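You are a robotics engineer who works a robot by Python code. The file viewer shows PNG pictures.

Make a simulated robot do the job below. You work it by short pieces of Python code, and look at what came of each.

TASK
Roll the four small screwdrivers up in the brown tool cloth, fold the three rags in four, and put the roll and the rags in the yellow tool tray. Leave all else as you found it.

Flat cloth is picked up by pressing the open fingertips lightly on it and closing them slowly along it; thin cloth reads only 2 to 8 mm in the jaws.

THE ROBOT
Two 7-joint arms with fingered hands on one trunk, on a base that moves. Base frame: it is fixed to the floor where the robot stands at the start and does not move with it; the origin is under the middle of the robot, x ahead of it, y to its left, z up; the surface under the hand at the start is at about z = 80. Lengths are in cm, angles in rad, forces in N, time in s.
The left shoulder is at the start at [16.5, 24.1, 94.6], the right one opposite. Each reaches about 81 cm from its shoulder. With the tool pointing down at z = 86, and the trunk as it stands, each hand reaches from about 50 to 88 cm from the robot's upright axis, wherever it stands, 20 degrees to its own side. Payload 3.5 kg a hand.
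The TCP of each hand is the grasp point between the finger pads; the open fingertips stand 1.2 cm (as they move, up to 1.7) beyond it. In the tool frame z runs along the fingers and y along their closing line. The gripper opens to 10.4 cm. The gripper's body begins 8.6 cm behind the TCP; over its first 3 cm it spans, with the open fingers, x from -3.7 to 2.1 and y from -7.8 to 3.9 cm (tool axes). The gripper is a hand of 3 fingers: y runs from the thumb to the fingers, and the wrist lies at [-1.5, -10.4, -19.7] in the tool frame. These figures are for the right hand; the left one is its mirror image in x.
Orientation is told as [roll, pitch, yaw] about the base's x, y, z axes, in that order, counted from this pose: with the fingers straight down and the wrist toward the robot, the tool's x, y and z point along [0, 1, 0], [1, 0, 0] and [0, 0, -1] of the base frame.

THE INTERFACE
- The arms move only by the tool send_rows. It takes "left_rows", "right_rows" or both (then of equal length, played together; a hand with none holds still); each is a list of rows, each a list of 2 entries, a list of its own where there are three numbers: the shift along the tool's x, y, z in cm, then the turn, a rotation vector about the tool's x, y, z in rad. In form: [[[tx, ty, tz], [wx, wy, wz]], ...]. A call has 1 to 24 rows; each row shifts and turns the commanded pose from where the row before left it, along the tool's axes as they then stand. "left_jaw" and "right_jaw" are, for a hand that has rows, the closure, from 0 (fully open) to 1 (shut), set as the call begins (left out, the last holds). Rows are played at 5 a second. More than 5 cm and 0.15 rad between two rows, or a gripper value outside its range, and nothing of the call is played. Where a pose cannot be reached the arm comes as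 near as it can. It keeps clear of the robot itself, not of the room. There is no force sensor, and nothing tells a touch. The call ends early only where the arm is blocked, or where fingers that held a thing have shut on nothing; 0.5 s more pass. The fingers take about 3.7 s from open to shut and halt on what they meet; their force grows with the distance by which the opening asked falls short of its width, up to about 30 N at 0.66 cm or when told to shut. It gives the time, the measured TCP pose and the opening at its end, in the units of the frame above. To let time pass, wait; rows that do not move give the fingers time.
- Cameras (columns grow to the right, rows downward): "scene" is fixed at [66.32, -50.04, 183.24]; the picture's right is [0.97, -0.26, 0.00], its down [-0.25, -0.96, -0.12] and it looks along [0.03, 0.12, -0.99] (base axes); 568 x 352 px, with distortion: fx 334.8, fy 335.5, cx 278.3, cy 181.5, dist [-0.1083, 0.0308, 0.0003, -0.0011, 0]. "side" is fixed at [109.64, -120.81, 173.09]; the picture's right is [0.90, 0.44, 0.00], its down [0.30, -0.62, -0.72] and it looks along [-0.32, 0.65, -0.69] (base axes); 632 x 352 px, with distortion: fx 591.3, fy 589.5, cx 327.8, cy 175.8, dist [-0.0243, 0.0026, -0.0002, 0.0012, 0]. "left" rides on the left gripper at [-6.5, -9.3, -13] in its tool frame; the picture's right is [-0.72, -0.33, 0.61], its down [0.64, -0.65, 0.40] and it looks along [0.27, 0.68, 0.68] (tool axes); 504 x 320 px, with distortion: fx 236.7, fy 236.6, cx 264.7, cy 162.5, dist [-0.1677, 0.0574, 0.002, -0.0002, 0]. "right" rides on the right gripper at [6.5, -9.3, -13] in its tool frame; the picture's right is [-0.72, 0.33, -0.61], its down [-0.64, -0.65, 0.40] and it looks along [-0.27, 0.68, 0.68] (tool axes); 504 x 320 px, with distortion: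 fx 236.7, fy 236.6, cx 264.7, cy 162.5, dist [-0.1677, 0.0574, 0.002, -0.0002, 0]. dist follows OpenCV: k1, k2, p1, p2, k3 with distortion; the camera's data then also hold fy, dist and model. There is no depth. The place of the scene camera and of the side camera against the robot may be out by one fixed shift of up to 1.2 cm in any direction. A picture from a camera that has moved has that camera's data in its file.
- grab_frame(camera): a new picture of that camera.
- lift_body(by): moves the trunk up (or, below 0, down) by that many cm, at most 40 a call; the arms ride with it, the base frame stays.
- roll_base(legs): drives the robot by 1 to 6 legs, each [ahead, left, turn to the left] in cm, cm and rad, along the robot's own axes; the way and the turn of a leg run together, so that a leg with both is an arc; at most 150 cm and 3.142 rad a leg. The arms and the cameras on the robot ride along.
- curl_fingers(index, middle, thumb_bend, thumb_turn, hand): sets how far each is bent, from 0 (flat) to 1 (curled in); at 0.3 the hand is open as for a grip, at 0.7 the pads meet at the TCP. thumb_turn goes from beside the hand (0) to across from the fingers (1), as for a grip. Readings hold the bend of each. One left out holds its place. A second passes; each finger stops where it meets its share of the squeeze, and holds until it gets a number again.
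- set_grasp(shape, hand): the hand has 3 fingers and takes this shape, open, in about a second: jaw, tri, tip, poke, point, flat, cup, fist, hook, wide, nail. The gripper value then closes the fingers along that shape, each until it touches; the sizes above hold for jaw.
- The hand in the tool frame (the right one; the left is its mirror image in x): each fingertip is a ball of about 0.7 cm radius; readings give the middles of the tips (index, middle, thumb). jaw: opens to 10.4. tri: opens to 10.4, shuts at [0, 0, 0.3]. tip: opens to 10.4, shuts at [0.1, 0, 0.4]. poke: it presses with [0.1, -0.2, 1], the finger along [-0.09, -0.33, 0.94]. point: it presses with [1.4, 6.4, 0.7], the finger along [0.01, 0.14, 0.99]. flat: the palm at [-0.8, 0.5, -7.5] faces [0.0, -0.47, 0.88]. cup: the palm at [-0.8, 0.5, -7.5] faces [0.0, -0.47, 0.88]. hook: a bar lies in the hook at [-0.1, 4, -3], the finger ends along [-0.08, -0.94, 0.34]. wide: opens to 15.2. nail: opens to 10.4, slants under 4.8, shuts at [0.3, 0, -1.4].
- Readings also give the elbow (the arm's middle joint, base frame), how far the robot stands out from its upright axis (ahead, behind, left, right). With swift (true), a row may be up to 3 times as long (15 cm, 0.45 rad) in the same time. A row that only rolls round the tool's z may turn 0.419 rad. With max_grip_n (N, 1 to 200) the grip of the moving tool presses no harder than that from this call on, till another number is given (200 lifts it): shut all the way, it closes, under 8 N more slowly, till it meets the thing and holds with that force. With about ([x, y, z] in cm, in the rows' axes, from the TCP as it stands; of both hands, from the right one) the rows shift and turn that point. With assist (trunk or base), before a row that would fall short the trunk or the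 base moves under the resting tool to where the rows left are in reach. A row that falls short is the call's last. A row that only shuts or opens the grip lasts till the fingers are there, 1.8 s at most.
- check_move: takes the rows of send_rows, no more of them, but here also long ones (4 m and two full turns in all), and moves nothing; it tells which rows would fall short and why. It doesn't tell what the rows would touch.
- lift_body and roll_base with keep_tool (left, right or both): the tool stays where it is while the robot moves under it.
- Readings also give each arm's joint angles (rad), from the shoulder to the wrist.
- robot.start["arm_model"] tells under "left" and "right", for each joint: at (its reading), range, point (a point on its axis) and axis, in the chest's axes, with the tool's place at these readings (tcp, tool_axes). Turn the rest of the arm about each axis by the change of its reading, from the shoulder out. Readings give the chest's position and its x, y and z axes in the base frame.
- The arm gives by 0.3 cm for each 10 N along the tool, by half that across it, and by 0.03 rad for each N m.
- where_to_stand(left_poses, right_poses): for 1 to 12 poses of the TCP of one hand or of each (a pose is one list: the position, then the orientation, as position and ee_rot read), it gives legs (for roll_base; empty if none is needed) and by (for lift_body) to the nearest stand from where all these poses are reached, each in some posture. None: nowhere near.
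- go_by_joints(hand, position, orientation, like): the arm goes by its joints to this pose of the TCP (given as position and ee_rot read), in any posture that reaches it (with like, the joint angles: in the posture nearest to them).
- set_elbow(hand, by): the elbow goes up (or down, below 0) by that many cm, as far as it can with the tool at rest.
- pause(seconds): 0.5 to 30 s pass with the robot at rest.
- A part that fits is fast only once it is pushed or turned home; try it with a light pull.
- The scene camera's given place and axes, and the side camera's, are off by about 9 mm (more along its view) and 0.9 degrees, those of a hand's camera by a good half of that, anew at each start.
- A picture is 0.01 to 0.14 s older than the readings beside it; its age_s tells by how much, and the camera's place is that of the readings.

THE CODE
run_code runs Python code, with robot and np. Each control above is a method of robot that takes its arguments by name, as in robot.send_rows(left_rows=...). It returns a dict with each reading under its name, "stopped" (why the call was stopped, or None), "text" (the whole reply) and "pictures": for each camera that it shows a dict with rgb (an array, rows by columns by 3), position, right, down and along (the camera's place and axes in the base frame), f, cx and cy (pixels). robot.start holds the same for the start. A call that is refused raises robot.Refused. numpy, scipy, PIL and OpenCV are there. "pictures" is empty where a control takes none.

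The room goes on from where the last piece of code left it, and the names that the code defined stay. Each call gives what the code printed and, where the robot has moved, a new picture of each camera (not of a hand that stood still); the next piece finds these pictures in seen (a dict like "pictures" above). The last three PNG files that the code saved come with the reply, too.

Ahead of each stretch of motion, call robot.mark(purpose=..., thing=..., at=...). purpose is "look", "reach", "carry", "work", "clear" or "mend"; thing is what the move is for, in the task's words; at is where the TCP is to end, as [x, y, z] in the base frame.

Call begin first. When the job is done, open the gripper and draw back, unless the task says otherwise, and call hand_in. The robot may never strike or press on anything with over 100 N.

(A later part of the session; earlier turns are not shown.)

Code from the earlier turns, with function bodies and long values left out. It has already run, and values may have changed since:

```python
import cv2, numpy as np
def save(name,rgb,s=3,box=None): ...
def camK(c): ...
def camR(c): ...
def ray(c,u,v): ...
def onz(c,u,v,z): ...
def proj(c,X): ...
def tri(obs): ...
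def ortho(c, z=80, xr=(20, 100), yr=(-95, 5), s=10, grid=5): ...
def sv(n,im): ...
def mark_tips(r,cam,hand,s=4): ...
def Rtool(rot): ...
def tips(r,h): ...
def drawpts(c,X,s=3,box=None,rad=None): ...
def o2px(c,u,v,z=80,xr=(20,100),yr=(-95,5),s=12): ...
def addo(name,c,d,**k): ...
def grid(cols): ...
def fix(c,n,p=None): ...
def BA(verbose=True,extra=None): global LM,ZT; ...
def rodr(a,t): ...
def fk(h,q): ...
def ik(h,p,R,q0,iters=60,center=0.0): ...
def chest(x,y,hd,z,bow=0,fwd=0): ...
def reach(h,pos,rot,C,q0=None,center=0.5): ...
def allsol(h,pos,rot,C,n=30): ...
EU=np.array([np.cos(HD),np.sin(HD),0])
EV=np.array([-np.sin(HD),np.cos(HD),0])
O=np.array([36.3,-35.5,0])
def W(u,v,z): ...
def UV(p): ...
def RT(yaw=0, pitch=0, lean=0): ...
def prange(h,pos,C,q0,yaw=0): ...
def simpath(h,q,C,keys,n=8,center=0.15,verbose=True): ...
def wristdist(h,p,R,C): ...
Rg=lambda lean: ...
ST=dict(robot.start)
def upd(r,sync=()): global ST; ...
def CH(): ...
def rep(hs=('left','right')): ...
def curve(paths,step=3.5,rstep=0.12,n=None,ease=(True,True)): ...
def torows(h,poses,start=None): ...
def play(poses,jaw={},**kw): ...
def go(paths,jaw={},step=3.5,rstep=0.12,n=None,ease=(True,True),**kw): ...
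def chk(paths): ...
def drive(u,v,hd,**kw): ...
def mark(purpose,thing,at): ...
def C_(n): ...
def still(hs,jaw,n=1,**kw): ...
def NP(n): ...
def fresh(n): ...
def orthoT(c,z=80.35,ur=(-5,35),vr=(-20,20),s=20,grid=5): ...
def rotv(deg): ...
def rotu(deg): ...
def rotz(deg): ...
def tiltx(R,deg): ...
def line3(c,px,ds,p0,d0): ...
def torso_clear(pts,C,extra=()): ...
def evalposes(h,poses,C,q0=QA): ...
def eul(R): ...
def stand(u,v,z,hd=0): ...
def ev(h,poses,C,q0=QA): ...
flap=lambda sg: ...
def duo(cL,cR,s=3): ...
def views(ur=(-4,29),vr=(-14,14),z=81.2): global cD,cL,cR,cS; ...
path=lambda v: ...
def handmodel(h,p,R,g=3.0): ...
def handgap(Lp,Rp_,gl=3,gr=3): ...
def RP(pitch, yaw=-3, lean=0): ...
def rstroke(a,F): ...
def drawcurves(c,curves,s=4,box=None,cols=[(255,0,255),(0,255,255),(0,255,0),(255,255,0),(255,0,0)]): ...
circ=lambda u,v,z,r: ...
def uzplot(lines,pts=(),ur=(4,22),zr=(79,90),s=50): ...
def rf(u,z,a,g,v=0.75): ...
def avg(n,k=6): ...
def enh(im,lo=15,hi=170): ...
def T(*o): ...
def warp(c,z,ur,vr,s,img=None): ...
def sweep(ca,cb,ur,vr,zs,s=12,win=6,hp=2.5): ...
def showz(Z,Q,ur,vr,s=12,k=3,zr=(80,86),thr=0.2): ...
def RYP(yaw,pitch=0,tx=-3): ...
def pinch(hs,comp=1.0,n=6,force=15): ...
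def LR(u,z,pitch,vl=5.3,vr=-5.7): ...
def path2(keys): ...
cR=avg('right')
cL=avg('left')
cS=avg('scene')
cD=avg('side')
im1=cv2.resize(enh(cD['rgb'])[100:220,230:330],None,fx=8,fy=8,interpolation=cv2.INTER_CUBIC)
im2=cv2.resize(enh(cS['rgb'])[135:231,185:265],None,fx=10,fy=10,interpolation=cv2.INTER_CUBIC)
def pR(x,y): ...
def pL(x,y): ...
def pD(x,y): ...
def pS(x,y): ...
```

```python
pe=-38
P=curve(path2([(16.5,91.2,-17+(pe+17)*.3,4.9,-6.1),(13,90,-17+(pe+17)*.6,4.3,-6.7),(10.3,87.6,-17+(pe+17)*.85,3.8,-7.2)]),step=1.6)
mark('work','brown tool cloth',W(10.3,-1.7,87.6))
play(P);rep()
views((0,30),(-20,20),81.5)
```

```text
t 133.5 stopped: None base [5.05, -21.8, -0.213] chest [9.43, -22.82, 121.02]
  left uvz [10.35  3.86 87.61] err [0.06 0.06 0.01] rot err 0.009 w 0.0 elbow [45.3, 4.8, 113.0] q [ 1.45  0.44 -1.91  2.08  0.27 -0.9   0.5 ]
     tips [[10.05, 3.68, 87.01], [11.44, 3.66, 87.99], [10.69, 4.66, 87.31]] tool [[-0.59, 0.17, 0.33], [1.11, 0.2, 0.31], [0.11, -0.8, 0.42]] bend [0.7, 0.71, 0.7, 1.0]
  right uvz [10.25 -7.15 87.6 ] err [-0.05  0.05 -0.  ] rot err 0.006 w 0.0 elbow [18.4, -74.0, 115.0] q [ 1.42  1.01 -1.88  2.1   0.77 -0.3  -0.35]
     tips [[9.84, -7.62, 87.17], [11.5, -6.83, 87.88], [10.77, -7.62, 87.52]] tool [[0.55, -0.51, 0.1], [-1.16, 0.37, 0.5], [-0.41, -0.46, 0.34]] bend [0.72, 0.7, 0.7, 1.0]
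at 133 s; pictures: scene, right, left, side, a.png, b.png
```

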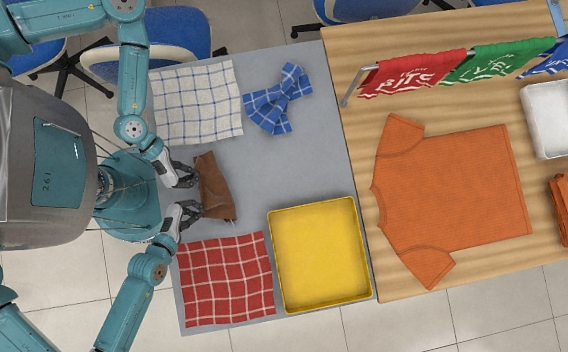

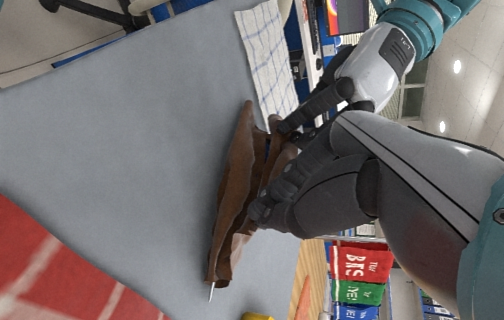

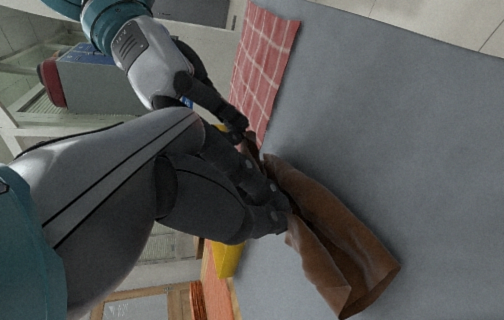

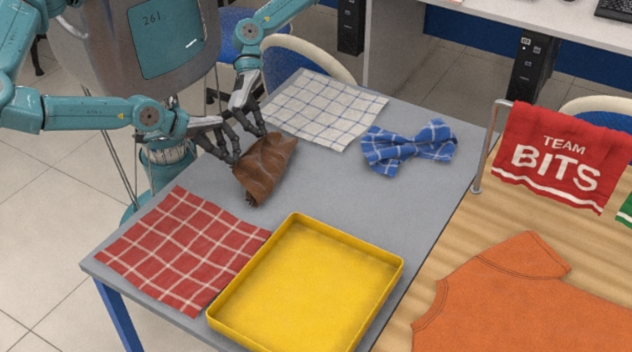

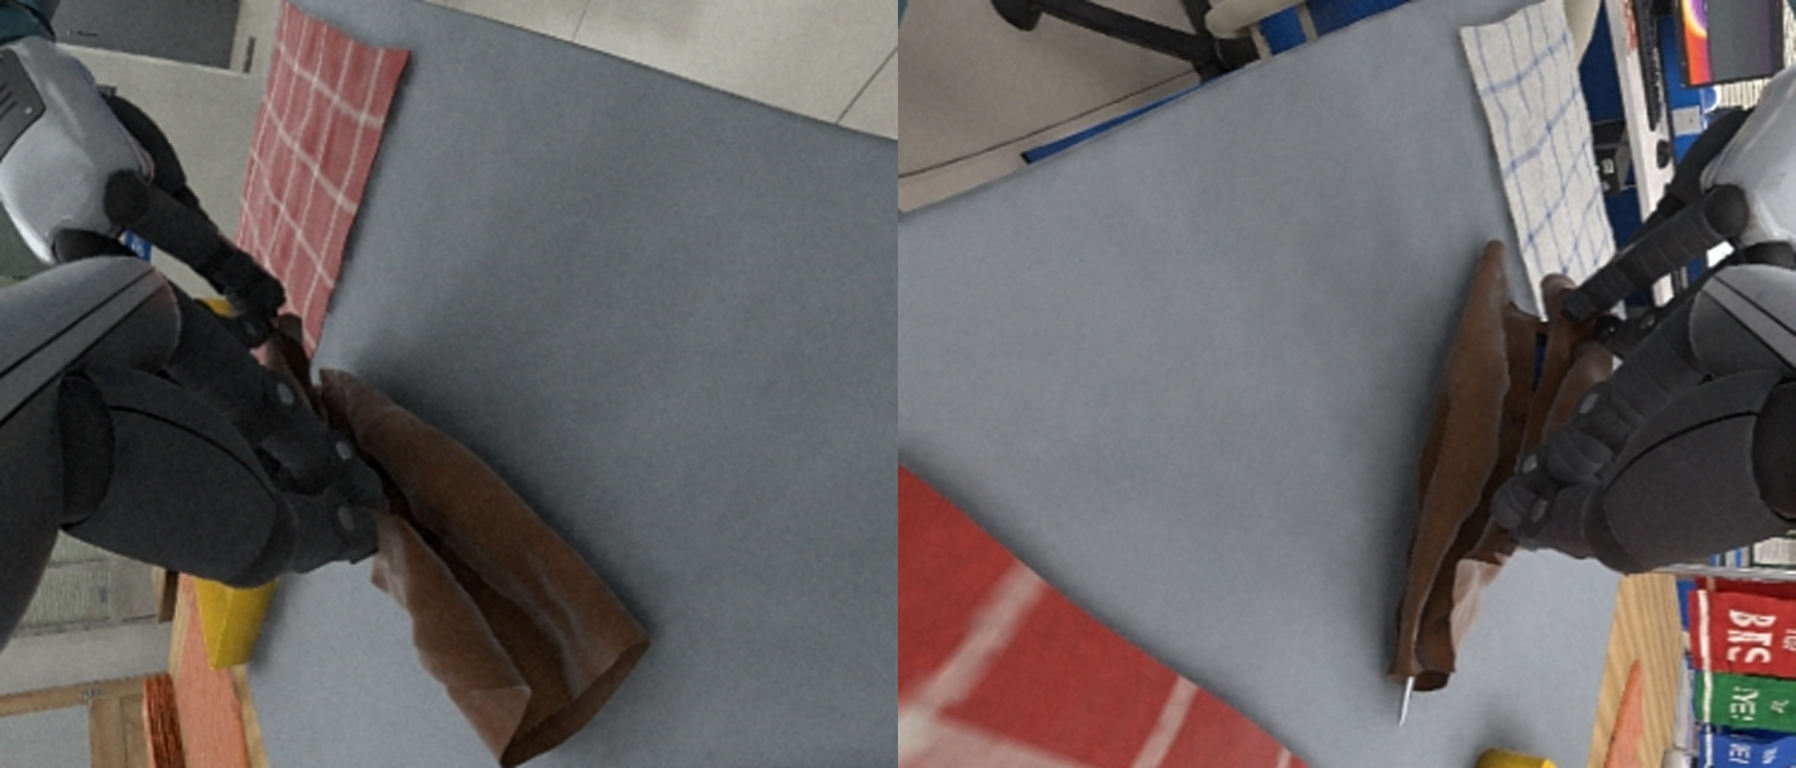

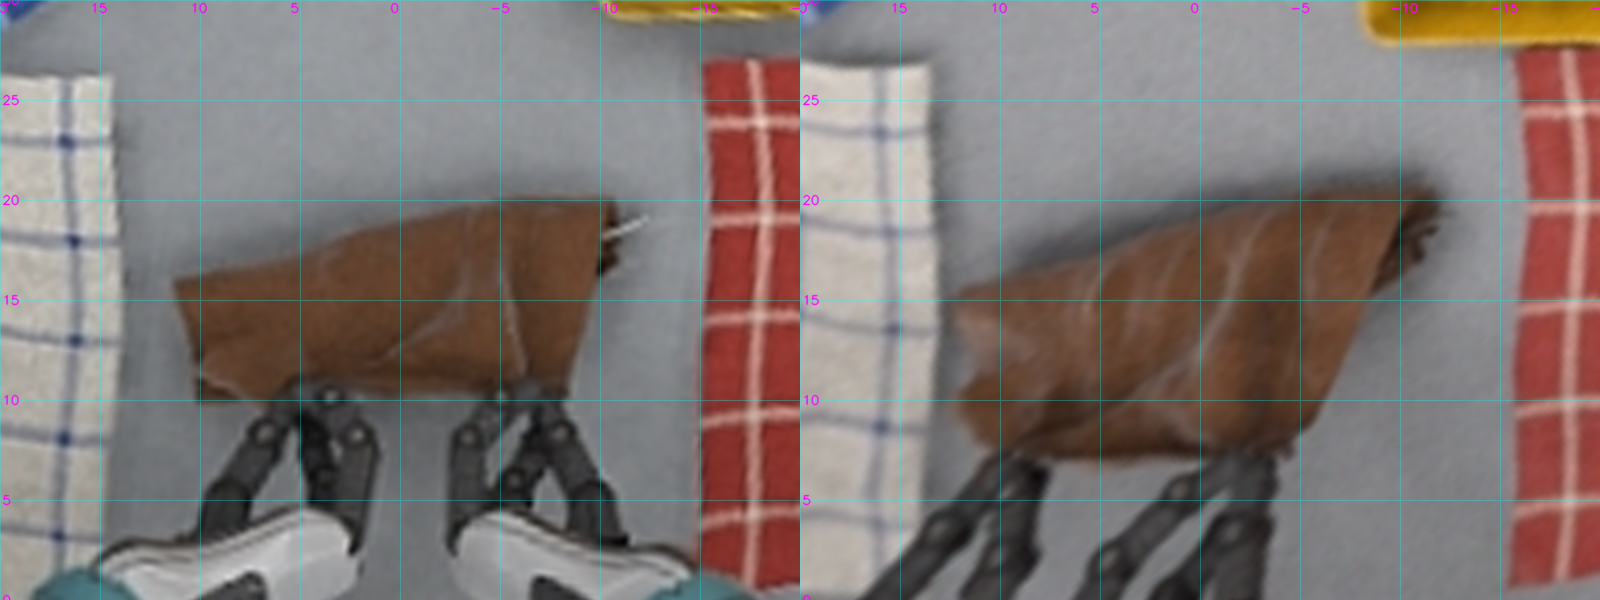

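```python
cR=avg('right');cL=avg('left');cS=avg('scene');cD=avg('side')
def gam(im,g=0.6): return (255*(im/255.)**g).astype(np.uint8)
save('a.png',gam(cR['rgb']),5.5,(190,85,320,310))
save('b.png',gam(cL['rgb']),6,(235,135,415,320))
im1=cv2.resize(gam(cD['rgb'])[115:215,220:310],None,fx=9,fy=9,interpolation=cv2.INTER_CUBIC)
im2=cv2.resize(gam(cS['rgb'])[140:230,180:250],None,fx=10,fy=10,interpolation=cv2.INTER_CUBIC)
sv('c.png',np.hstack([im1,im2]))
```

```text
at 133 s; pictures: a.png, b.png, c.png
```

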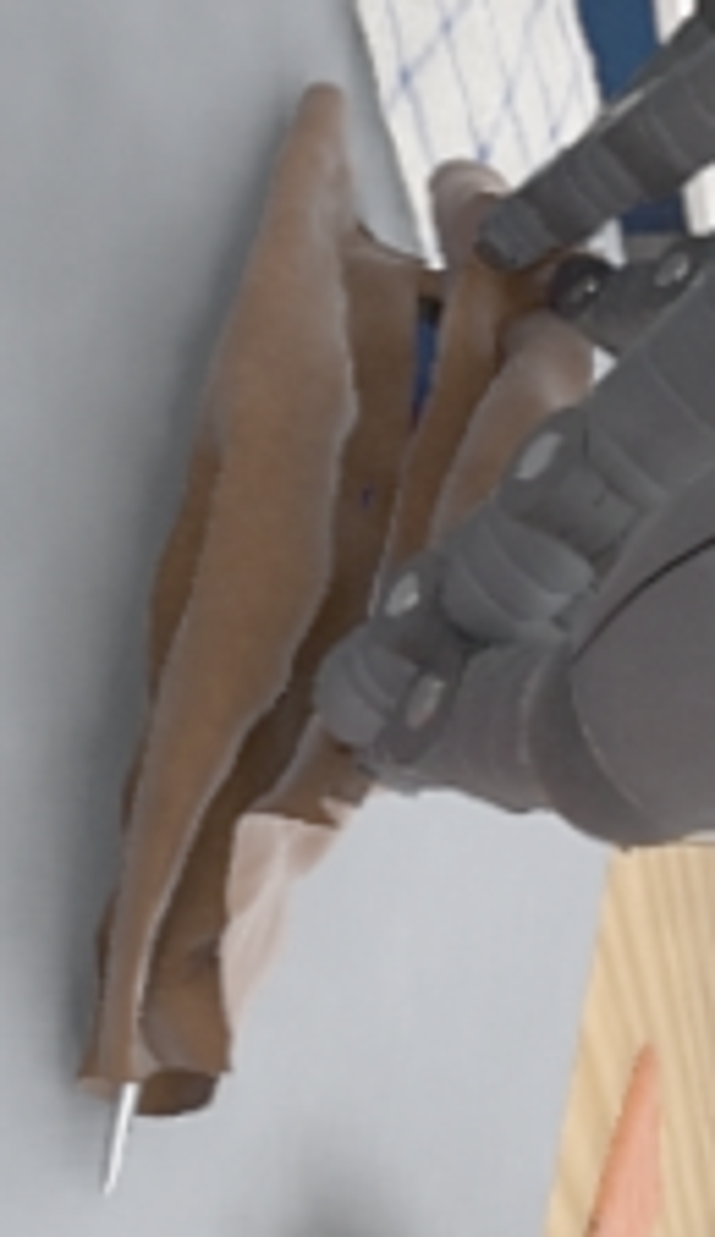

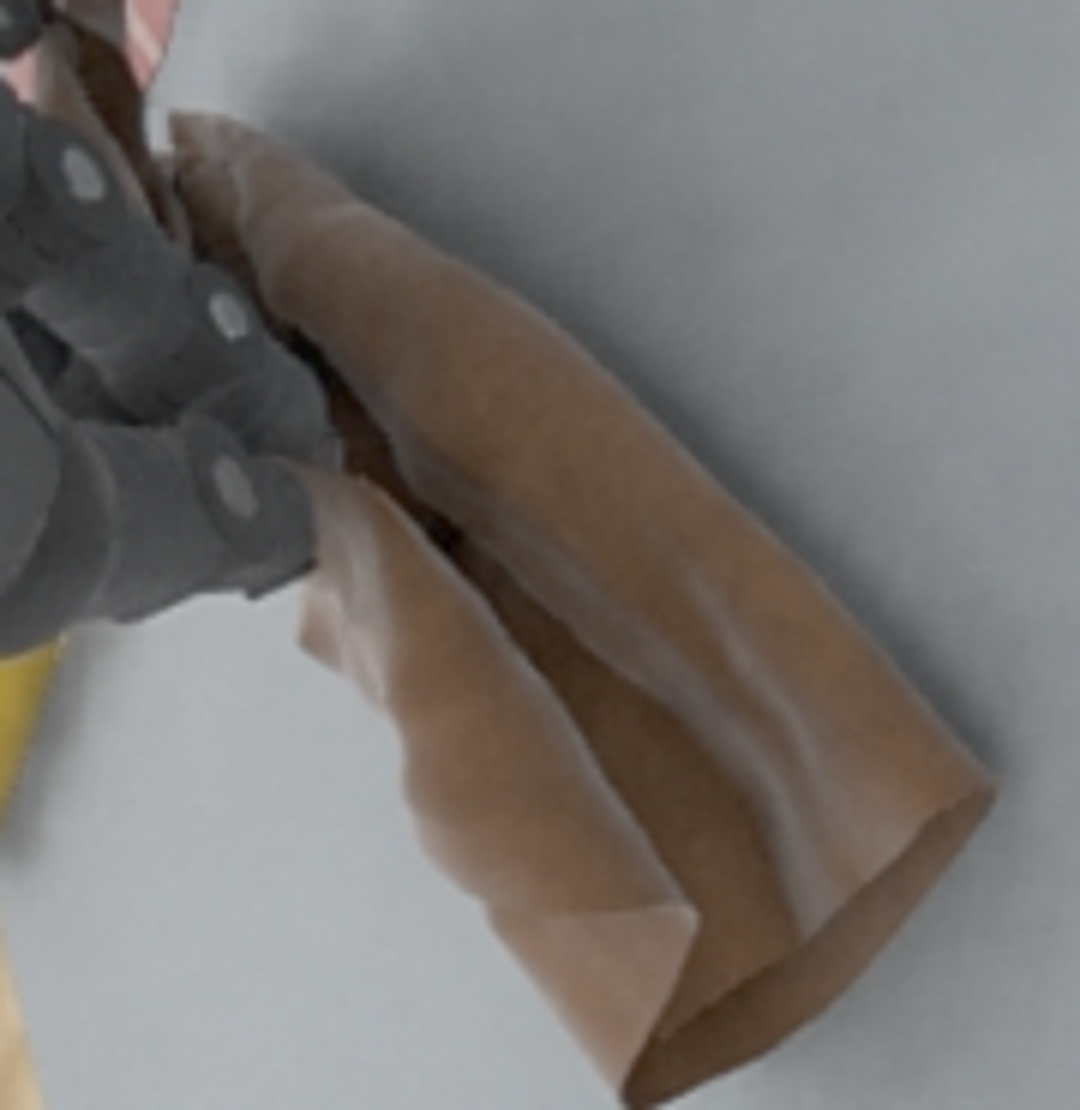

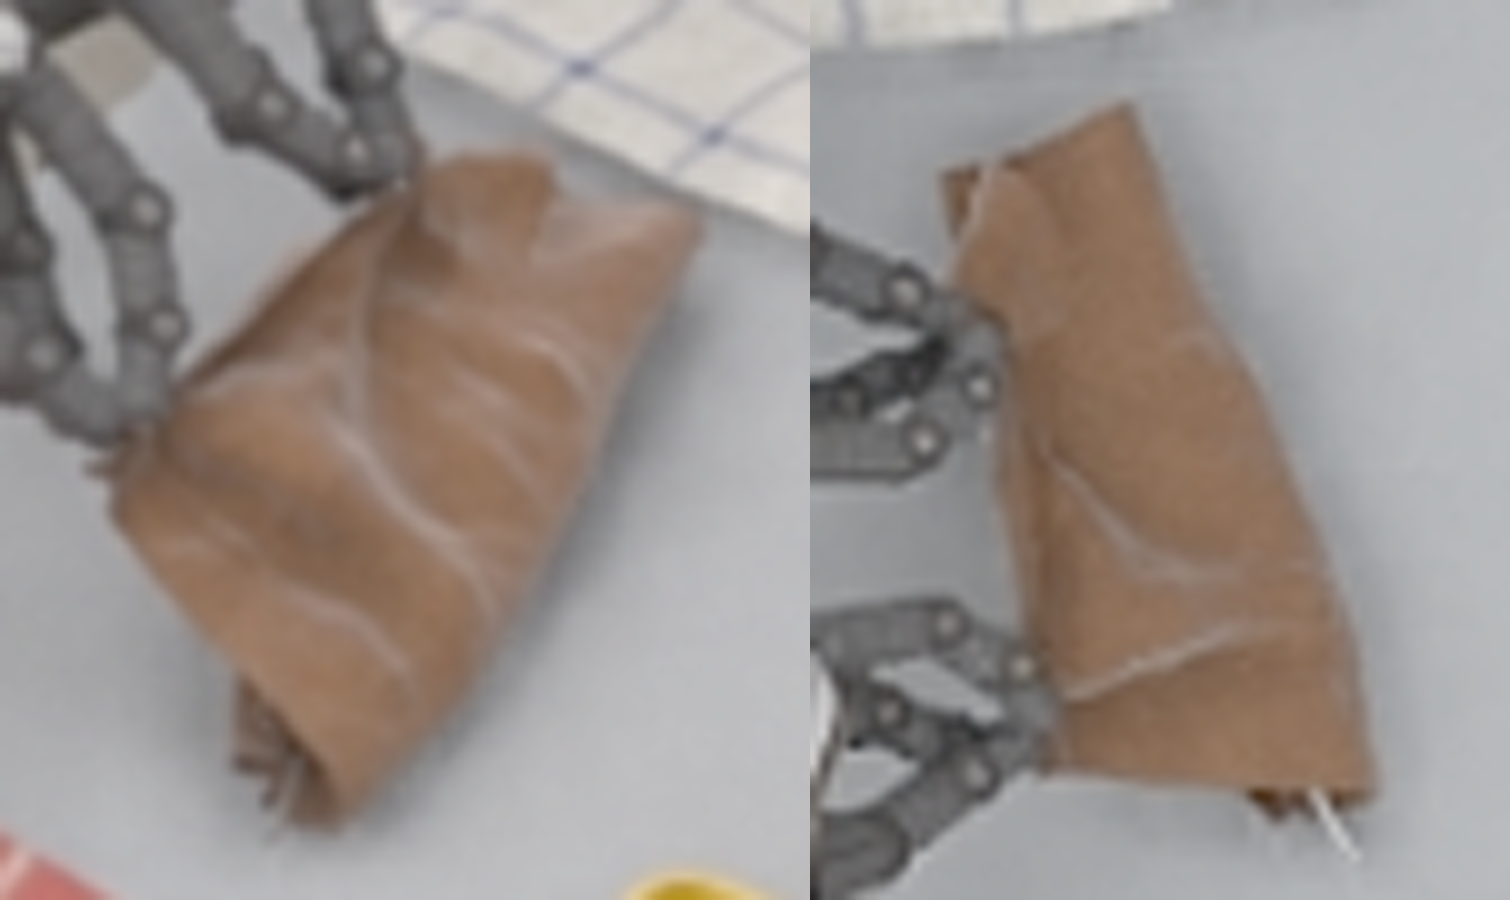

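```python
K={'left':[(W(8.6,3.6,85),RYP(-90,-38,-1.3)),(W(7.6,3.4,82.2),RYP(-90,-38,-1.3))],
   'right':[(W(8.4,-7.4,85),RYP(86,-38)),(W(7.0,-7.6,82.2),RYP(86,-38))]}
P=curve(K,step=1.6)
r=chk(P)
if 'every row' in r['text']:
    mark('work','brown tool cloth',W(7.3,-2,82.2))
    play(P);rep()
    views((0,30),(-20,20),81.5)
```

```text
every row is in reach
left fingertips at the last pose, as now bent (base frame): [[43.9, -32.9, 81.4], [45.2, -33.0, 82.6], [44.6, -32.0, 81.9]]
right fingertips at the last pose, as now bent (base frame): [[42.2, -44.1, 81.8], [43.8, -43.4, 82.5], [43.0, -44.1, 82.2]]
t 135.1 stopped: None base [5.05, -21.8, -0.213] chest [9.43, -22.83, 120.95]
  left uvz [ 7.59  3.49 82.16] err [ 0.    0.09 -0.04] rot err 0.006 w 0.0 elbow [43.6, 3.8, 107.8] q [ 1.27  0.39 -1.97  2.03 -0.01 -0.97  0.56]
     tips [[7.33, 3.31, 81.54], [8.66, 3.29, 82.6], [7.95, 4.28, 81.88]] tool [[-0.59, 0.17, 0.33], [1.11, 0.2, 0.31], [0.11, -0.8, 0.42]] bend [0.7, 0.71, 0.7, 1.0]
  right uvz [ 6.98 -7.57 82.25] err [-0.01  0.03  0.05] rot err 0.007 w 0.0 elbow [14.5, -73.8, 109.9] q [ 1.04  1.05 -1.67  2.09  0.4  -0.27 -0.25]
     tips [[6.6, -8.03, 81.79], [8.21, -7.25, 82.6], [7.51, -8.03, 82.19]] tool [[0.55, -0.51, 0.1], [-1.16, 0.37, 0.5], [-0.41, -0.46, 0.34]] bend [0.72, 0.7, 0.7, 1.0]
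at 135 s; pictures: scene, right, left, side, a.png, b.png
```

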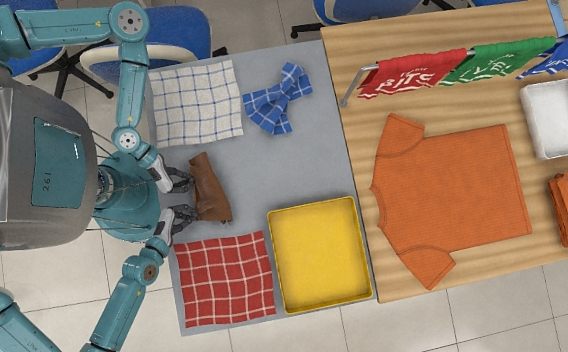

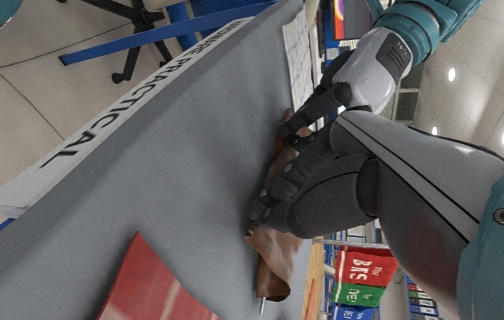

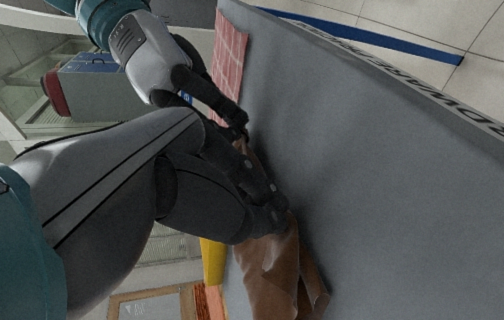

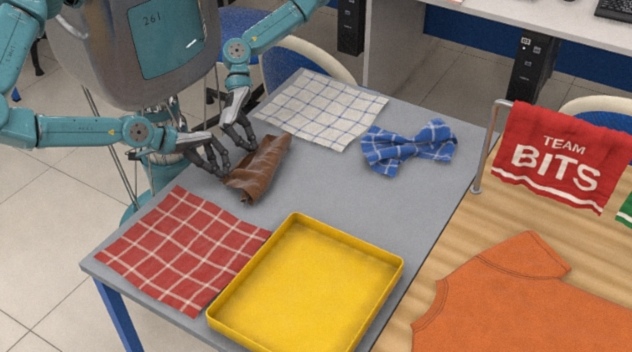

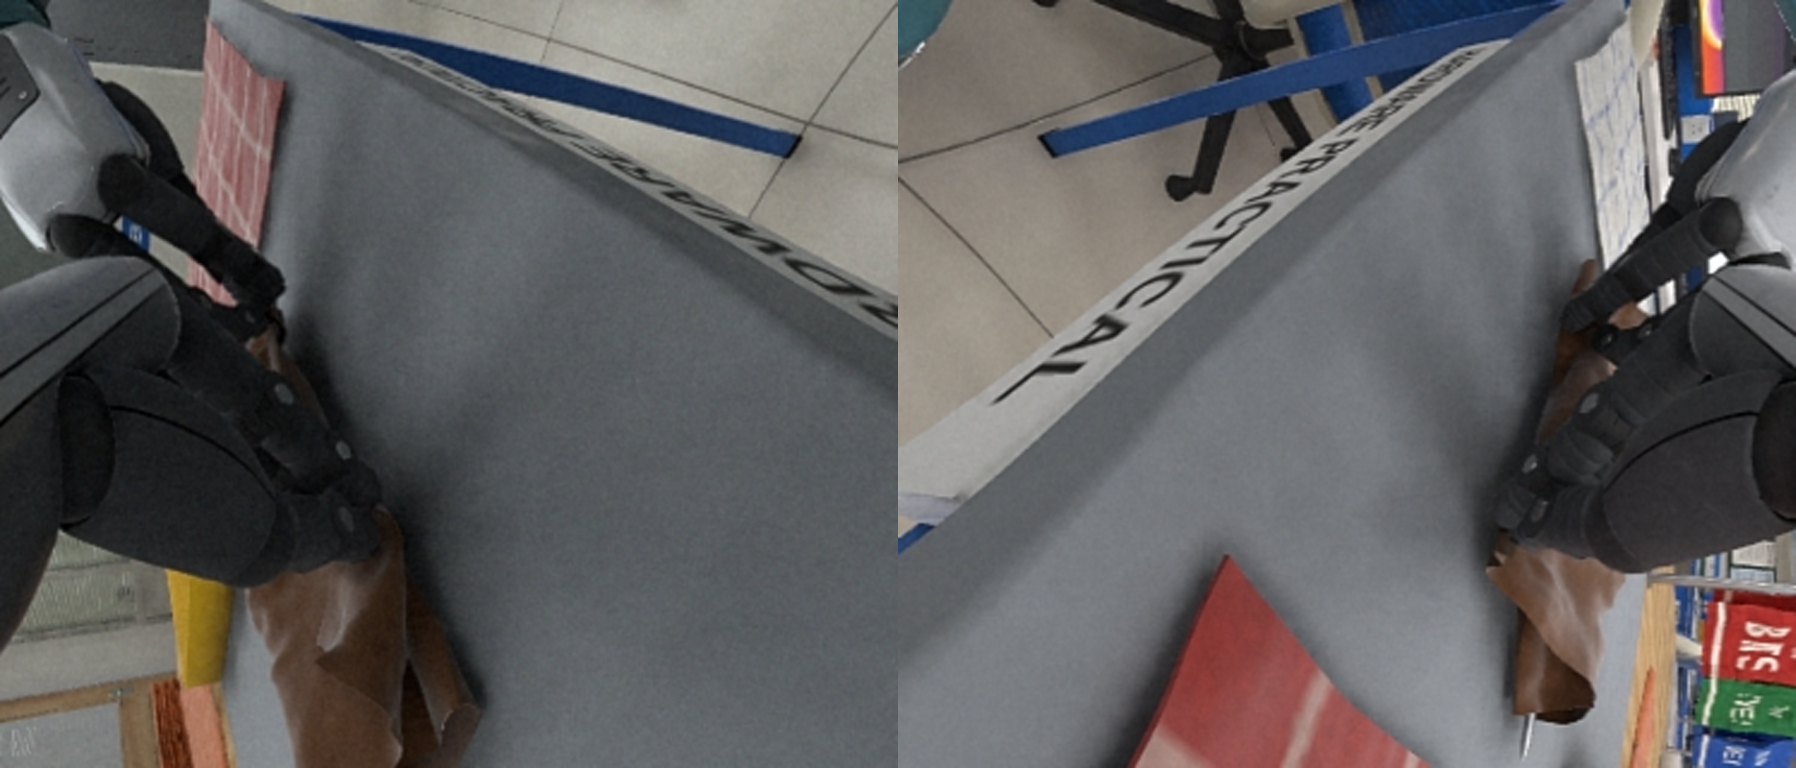

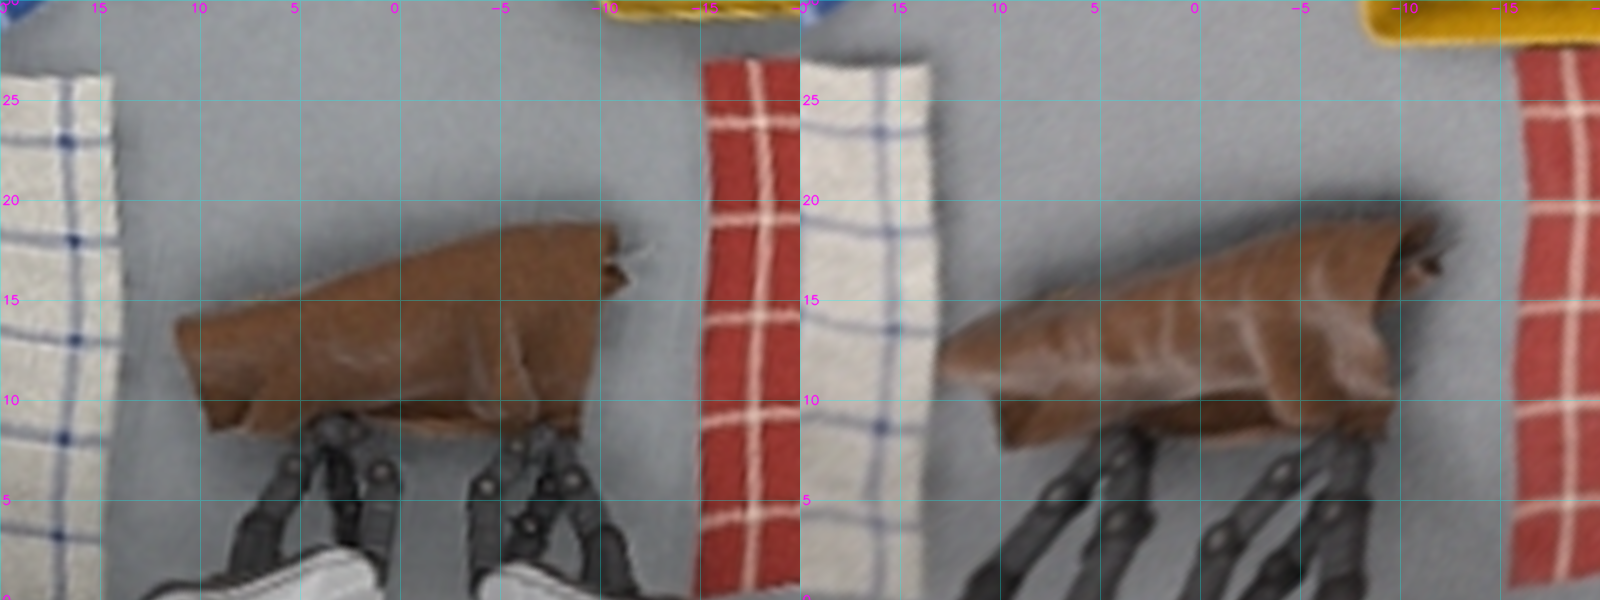

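```python
mark('clear','brown tool cloth',W(6,-2,86))
K={'left':[(W(7.4,4.2,82.3),RYP(-90,-38,-1.3))],'right':[(W(6.8,-8.4,82.3),RYP(86,-38))]}
play(curve(K,n=5),{'left':0.72,'right':0.72})
K={'left':[(W(5.9,4.6,83.3),RYP(-90,-33,-1.3)),(W(6.2,5.5,87),RYP(-90,-20,-1.3))],
   'right':[(W(5.3,-8.8,83.3),RYP(86,-33)),(W(6.2,-11,87),RYP(86,-20))]}
P=curve(K,step=2);r=chk(P)
if 'every row' in r['text']: play(P)
rep();views((0,30),(-20,20),81.5)
```

```text
every row is in reach
left fingertips at the last pose, as now bent (base frame): [[42.4, -32.7, 86.4], [44.0, -32.8, 87.0], [43.3, -28.3, 86.6]]
right fingertips at the last pose, as now bent (base frame): [[41.3, -44.8, 86.6], [42.9, -45.0, 87.2], [41.3, -49.3, 86.6]]
t 138.1 stopped: None base [5.05, -21.8, -0.213] chest [9.39, -22.83, 121.05]
  left uvz [ 6.25  5.59 87.01] err [0.06 0.08 0.01] rot err 0.006 w 3.07 elbow [45.5, 6.3, 115.1] q [ 1.53  0.5  -1.95  2.13  0.54 -0.77  0.51]
     tips [[5.8, 3.48, 86.42], [7.43, 3.34, 87.11], [6.36, 7.84, 86.74]] tool [[-0.63, 2.1, 0.44], [1.14, 2.25, 0.35], [0.02, -2.26, 0.25]] bend [0.59, 0.59, 0.58, 1.0]
  right uvz [  6.16 -11.01  87.  ] err [-0.04 -0.    0.  ] rot err 0.002 w 2.64 elbow [19.2, -74.1, 122.2] q [ 1.89  0.98 -2.4   2.09  1.75 -0.17 -1.01]
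     tips [[5.85, -8.82, 86.6], [7.39, -8.89, 87.2], [6.14, -13.31, 86.55]] tool [[0.58, 2.13, 0.38], [-1.07, 2.18, 0.34], [0.01, -2.33, 0.29]] bend [0.59, 0.59, 0.6, 1.0]
at 138 s; pictures: scene, right, left, side, a.png, b.png
```

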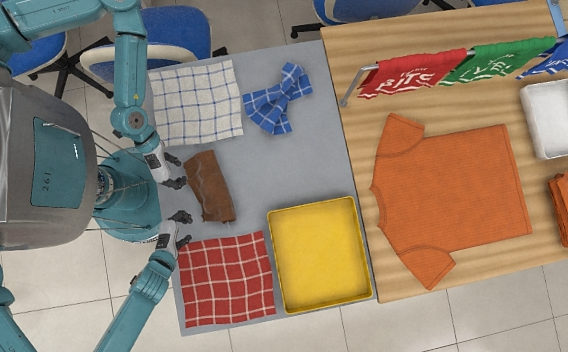

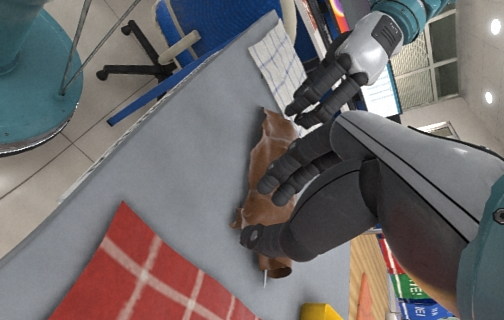

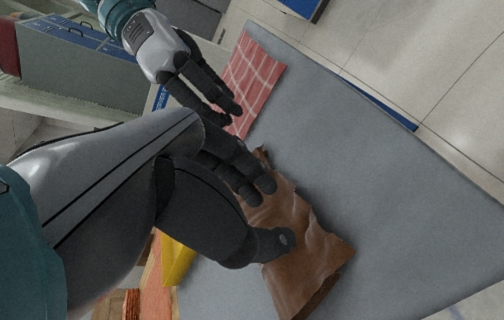

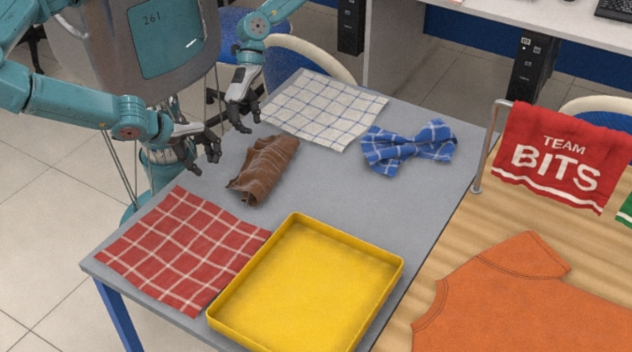

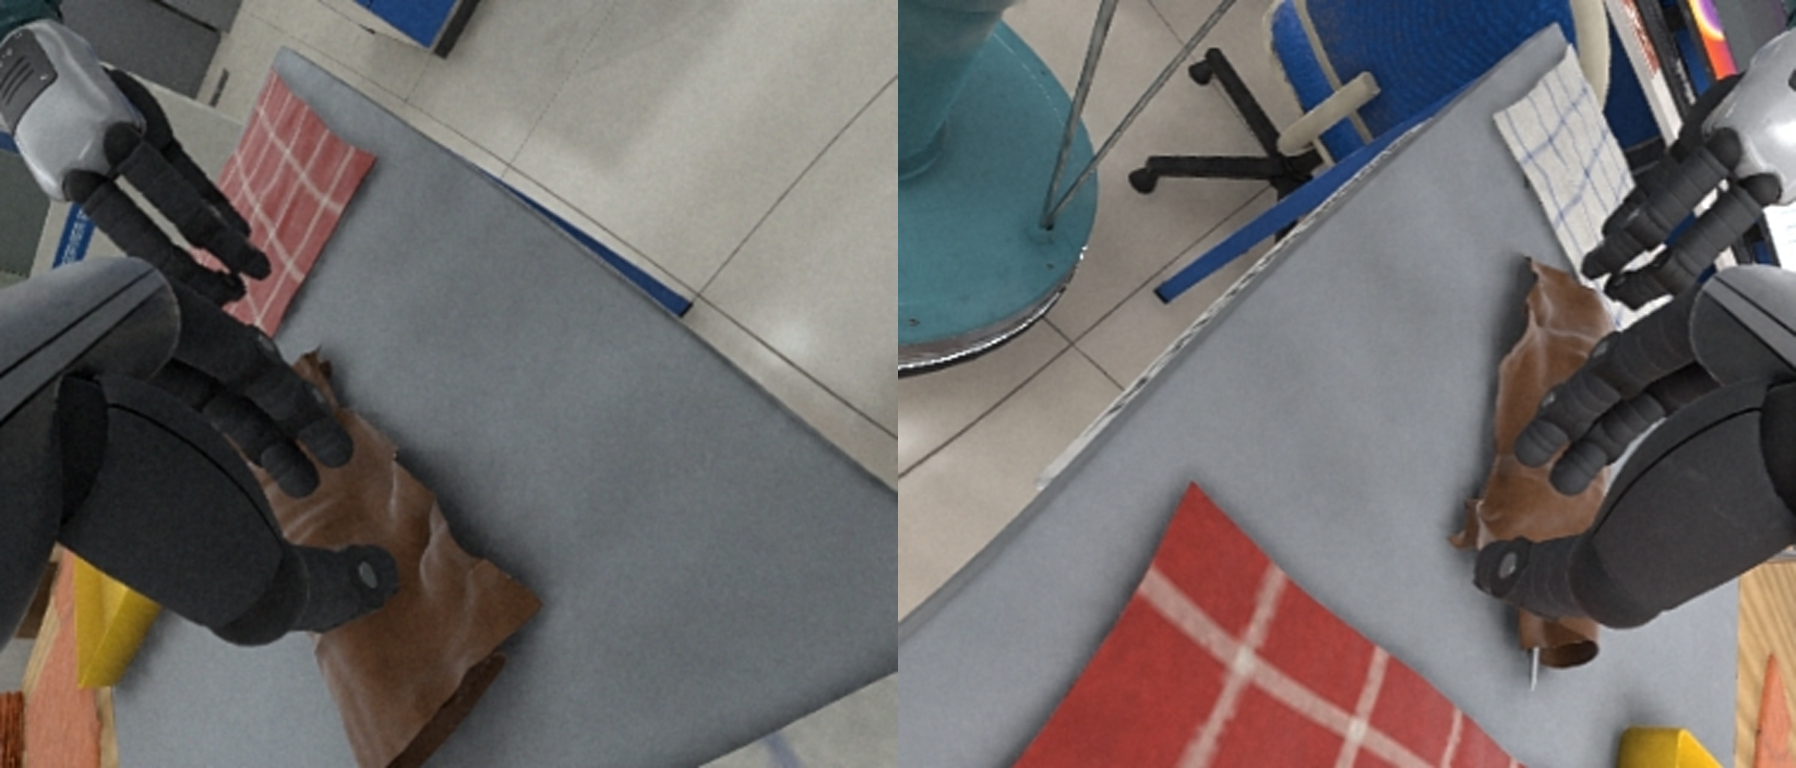

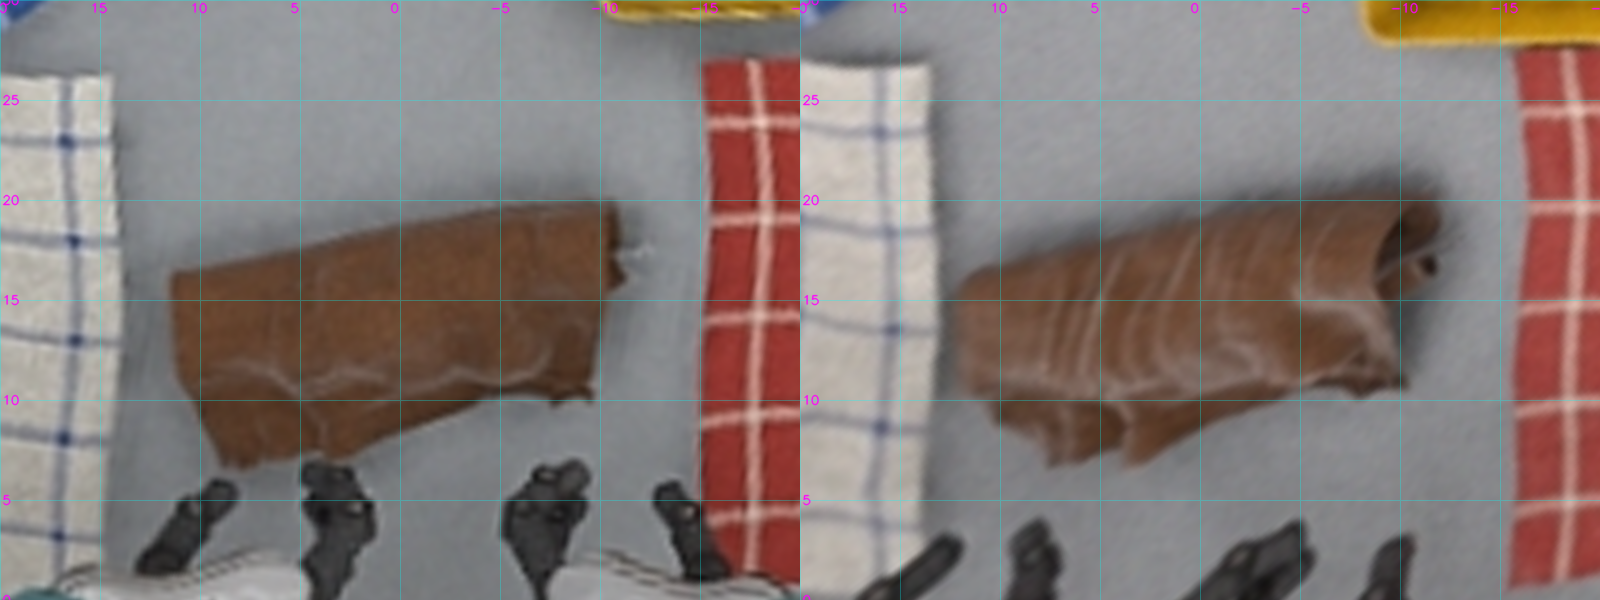

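```python
cR=avg('right');cL=avg('left');cS=avg('scene',10);cD=avg('side',10)
save('a.png',gam(cR['rgb']),6,(215,95,325,300))
save('b.png',gam(cL['rgb']),6,(235,135,375,320))
im1=cv2.resize(gam(cD['rgb'])[120:220,215:305],None,fx=9,fy=9,interpolation=cv2.INTER_CUBIC)
im2=cv2.resize(gam(cS['rgb'])[140:230,175:245],None,fx=10,fy=10,interpolation=cv2.INTER_CUBIC)
sv('c.png',np.hstack([im1,im2]))
```

```text
at 138 s; pictures: a.png, b.png, c.png
```

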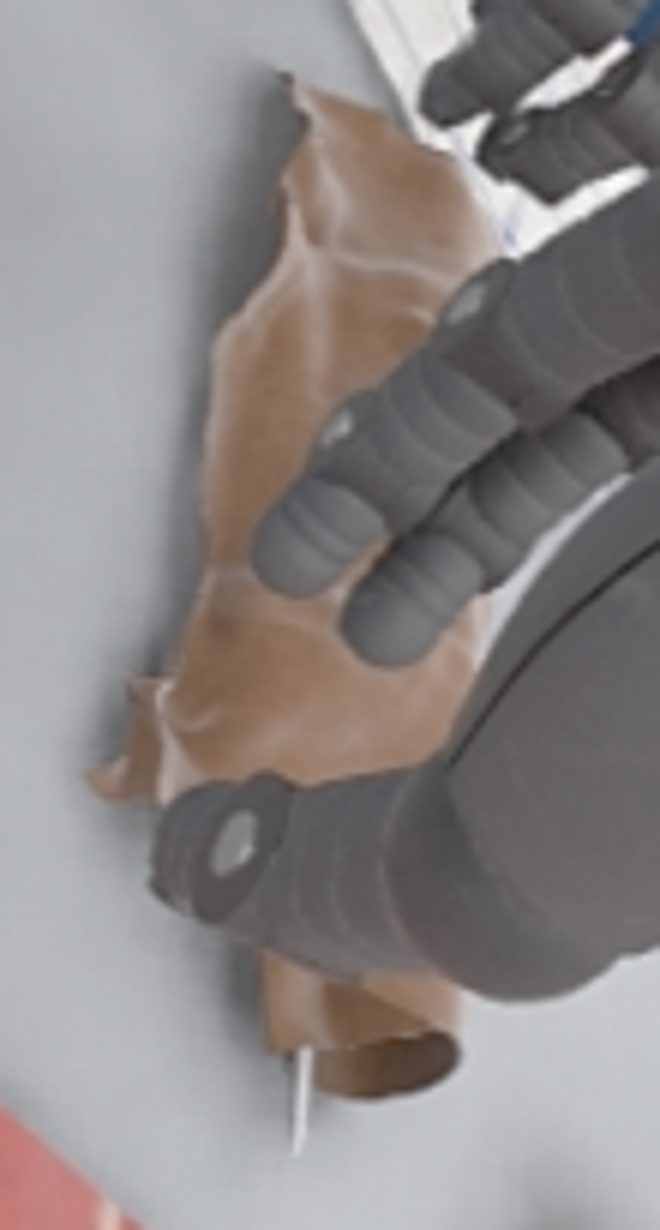

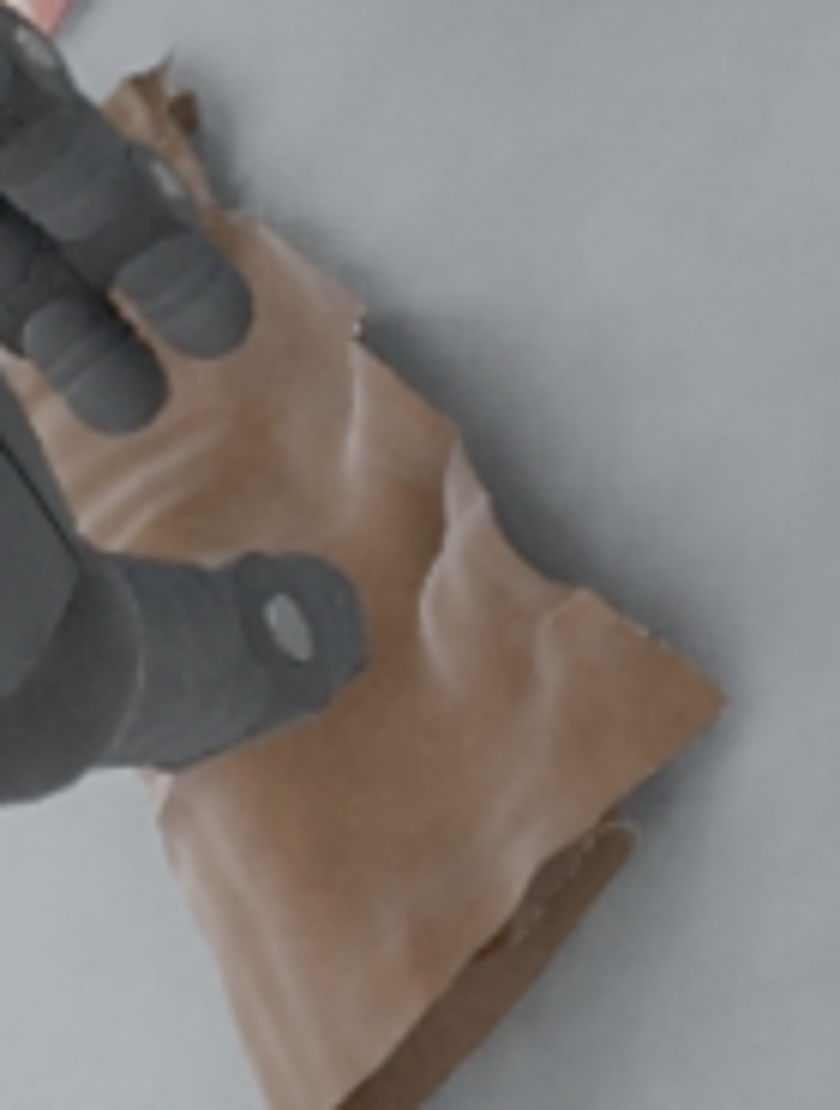

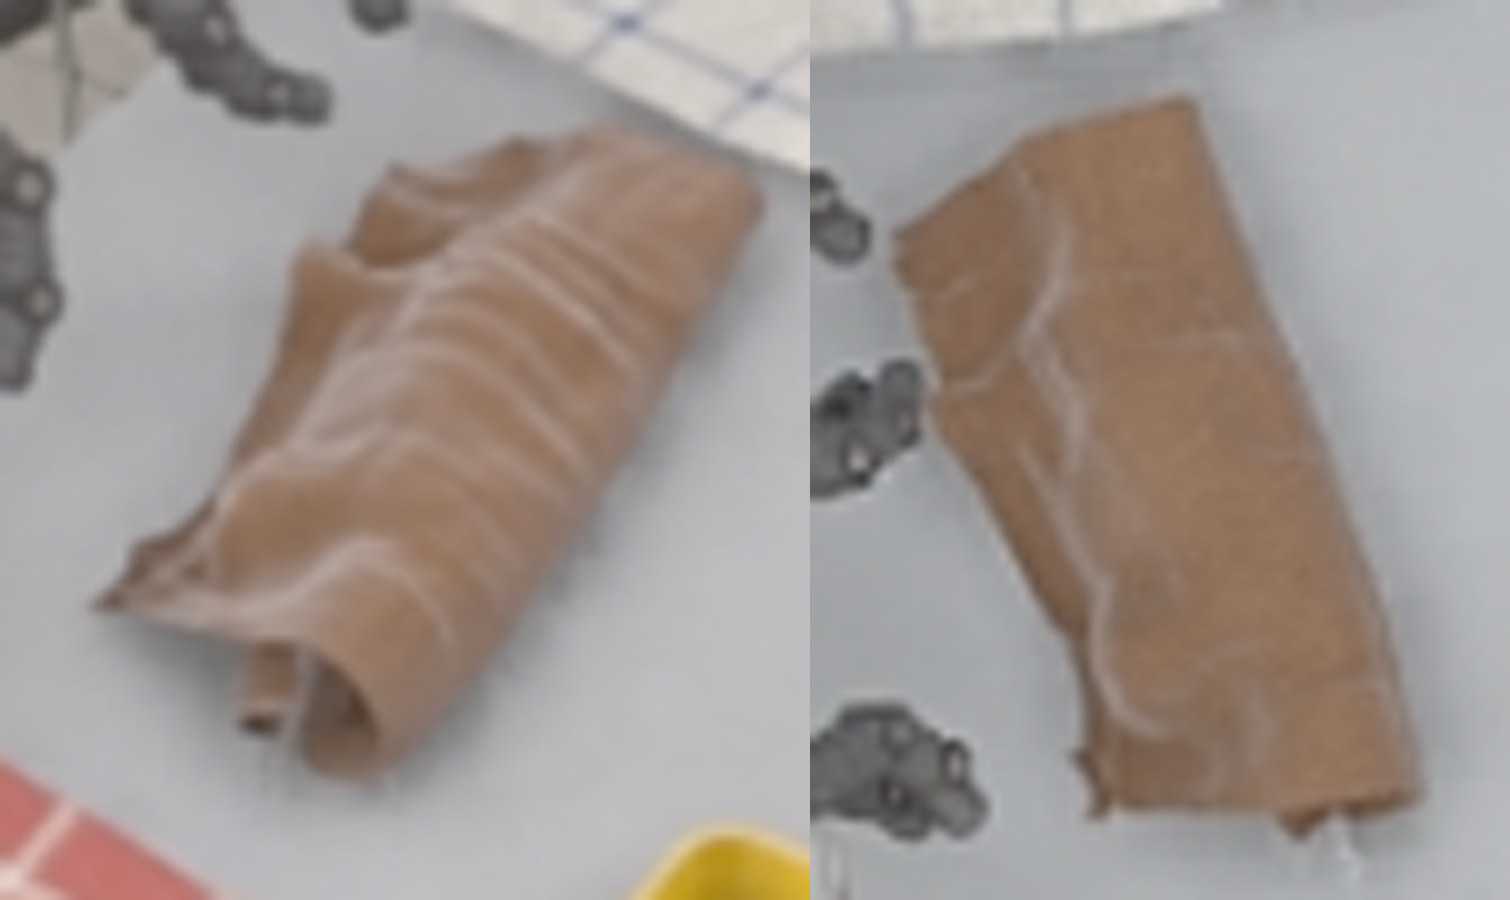

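```python
def pR(x,y): return (cR,215+x/6-.5,95+y/6-.5)
def pL(x,y): return (cL,235+x/6-.5,135+y/6-.5)
def pD(x,y): return (cD,215+x/9-.5,120+y/9-.5)
def pS(x,y): return (cS,175+(x-810)/10-.5,140+y/10-.5)
print('tip1');T(pR(296,1155),pS(1358,878))
print('tip1 exit');T(pR(305,1050),pS(1335,818))
print('tail left corner');T(pL(725,700),pR(280,72),pS(895,240),pD(388,170))
print('tail pt2');T(pL(455,428),pS(932,402),pD(305,248))
print('tail right corner');T(pR(87,780),pS(1098,818),pD(95,605),pL(172,52))
print('inner rear right');T(pR(270,1045),pS(1297,835),pD(243,722))
print('front right');T(pS(1420,795),pD(385,750),pR(460,1055))
print('front left');T(pS(1192,100),pD(762,200))
print('left rear fold',UV(onz(cL,*pL(635,830)[1:],80.7)))
print('top right edge');T(pD(320,645),pS(1330,805),pR(400,1030))
def uz(c,v,ur=(5,23),zr=(78,88),s=50):
    U,Z=np.meshgrid(ur[0]+(np.arange(int((ur[1]-ur[0])*s))+.5)/s,zr[1]-(np.arange(int((zr[1]-zr[0])*s))+.5)/s)
    X=O+U[...,None]*EU+v*EV+Z[...,None]*np.array([0,0,1.]);p=proj(c,X).astype(np.float32)
    im=np.ascontiguousarray(cv2.remap(gam(c['rgb']),p[...,0],p[...,1],cv2.INTER_CUBIC))
    for u in range(ur[0],ur[1],2): cv2.line(im,(int((u-ur[0])*s),0),(int((u-ur[0])*s),im.shape[0]),(0,200,200),1);cv2.putText(im,str(u),(int((u-ur[0])*s)+2,12),0,.45,(255,0,255),1)
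    for z in range(zr[0],zr[1],2): cv2.line(im,(0,int((zr[1]-z)*s)),(im.shape[1],int((zr[1]-z)*s)),(0,200,200),1);cv2.putText(im,str(z),(2,int((zr[1]-z)*s)-2),0,.45,(255,0,255),1)
    return im
sv('a.png',np.vstack([np.hstack([uz(cD,-10.3),uz(cR,-10.3)]),np.hstack([uz(cL,10.5),uz(cD,0)])]))
```

```text
tip1
[ 17.5  -12.65  81.01] [0.04, 0.04]
tip1 exit
[ 17.09 -10.77  80.89] [0.05, 0.05]
tail left corner
[ 6.17  8.77 80.31] [0.31, 0.31, 0.26, 0.58]
tail pt2
[ 6.94  3.58 81.39] [0.13, 0.16, 0.24]
tail right corner
[ 9.72 -9.53 80.32] [0.1, 0.25, 0.11, 0.24]
inner rear right
[ 15.9  -11.15  80.91] [0.02, 0.04, 0.02]
front right
[ 19.91 -10.3   82.27] [0.29, 0.67, 0.9]
front left
[16.34 11.25 81.77] [0.01, 0.01]
left rear fold [ 8.05  9.8  80.7 ]
top right edge
[ 17.34 -10.13  82.97] [0.46, 0.32, 0.24]
at 138 s; pictures: a.png
```

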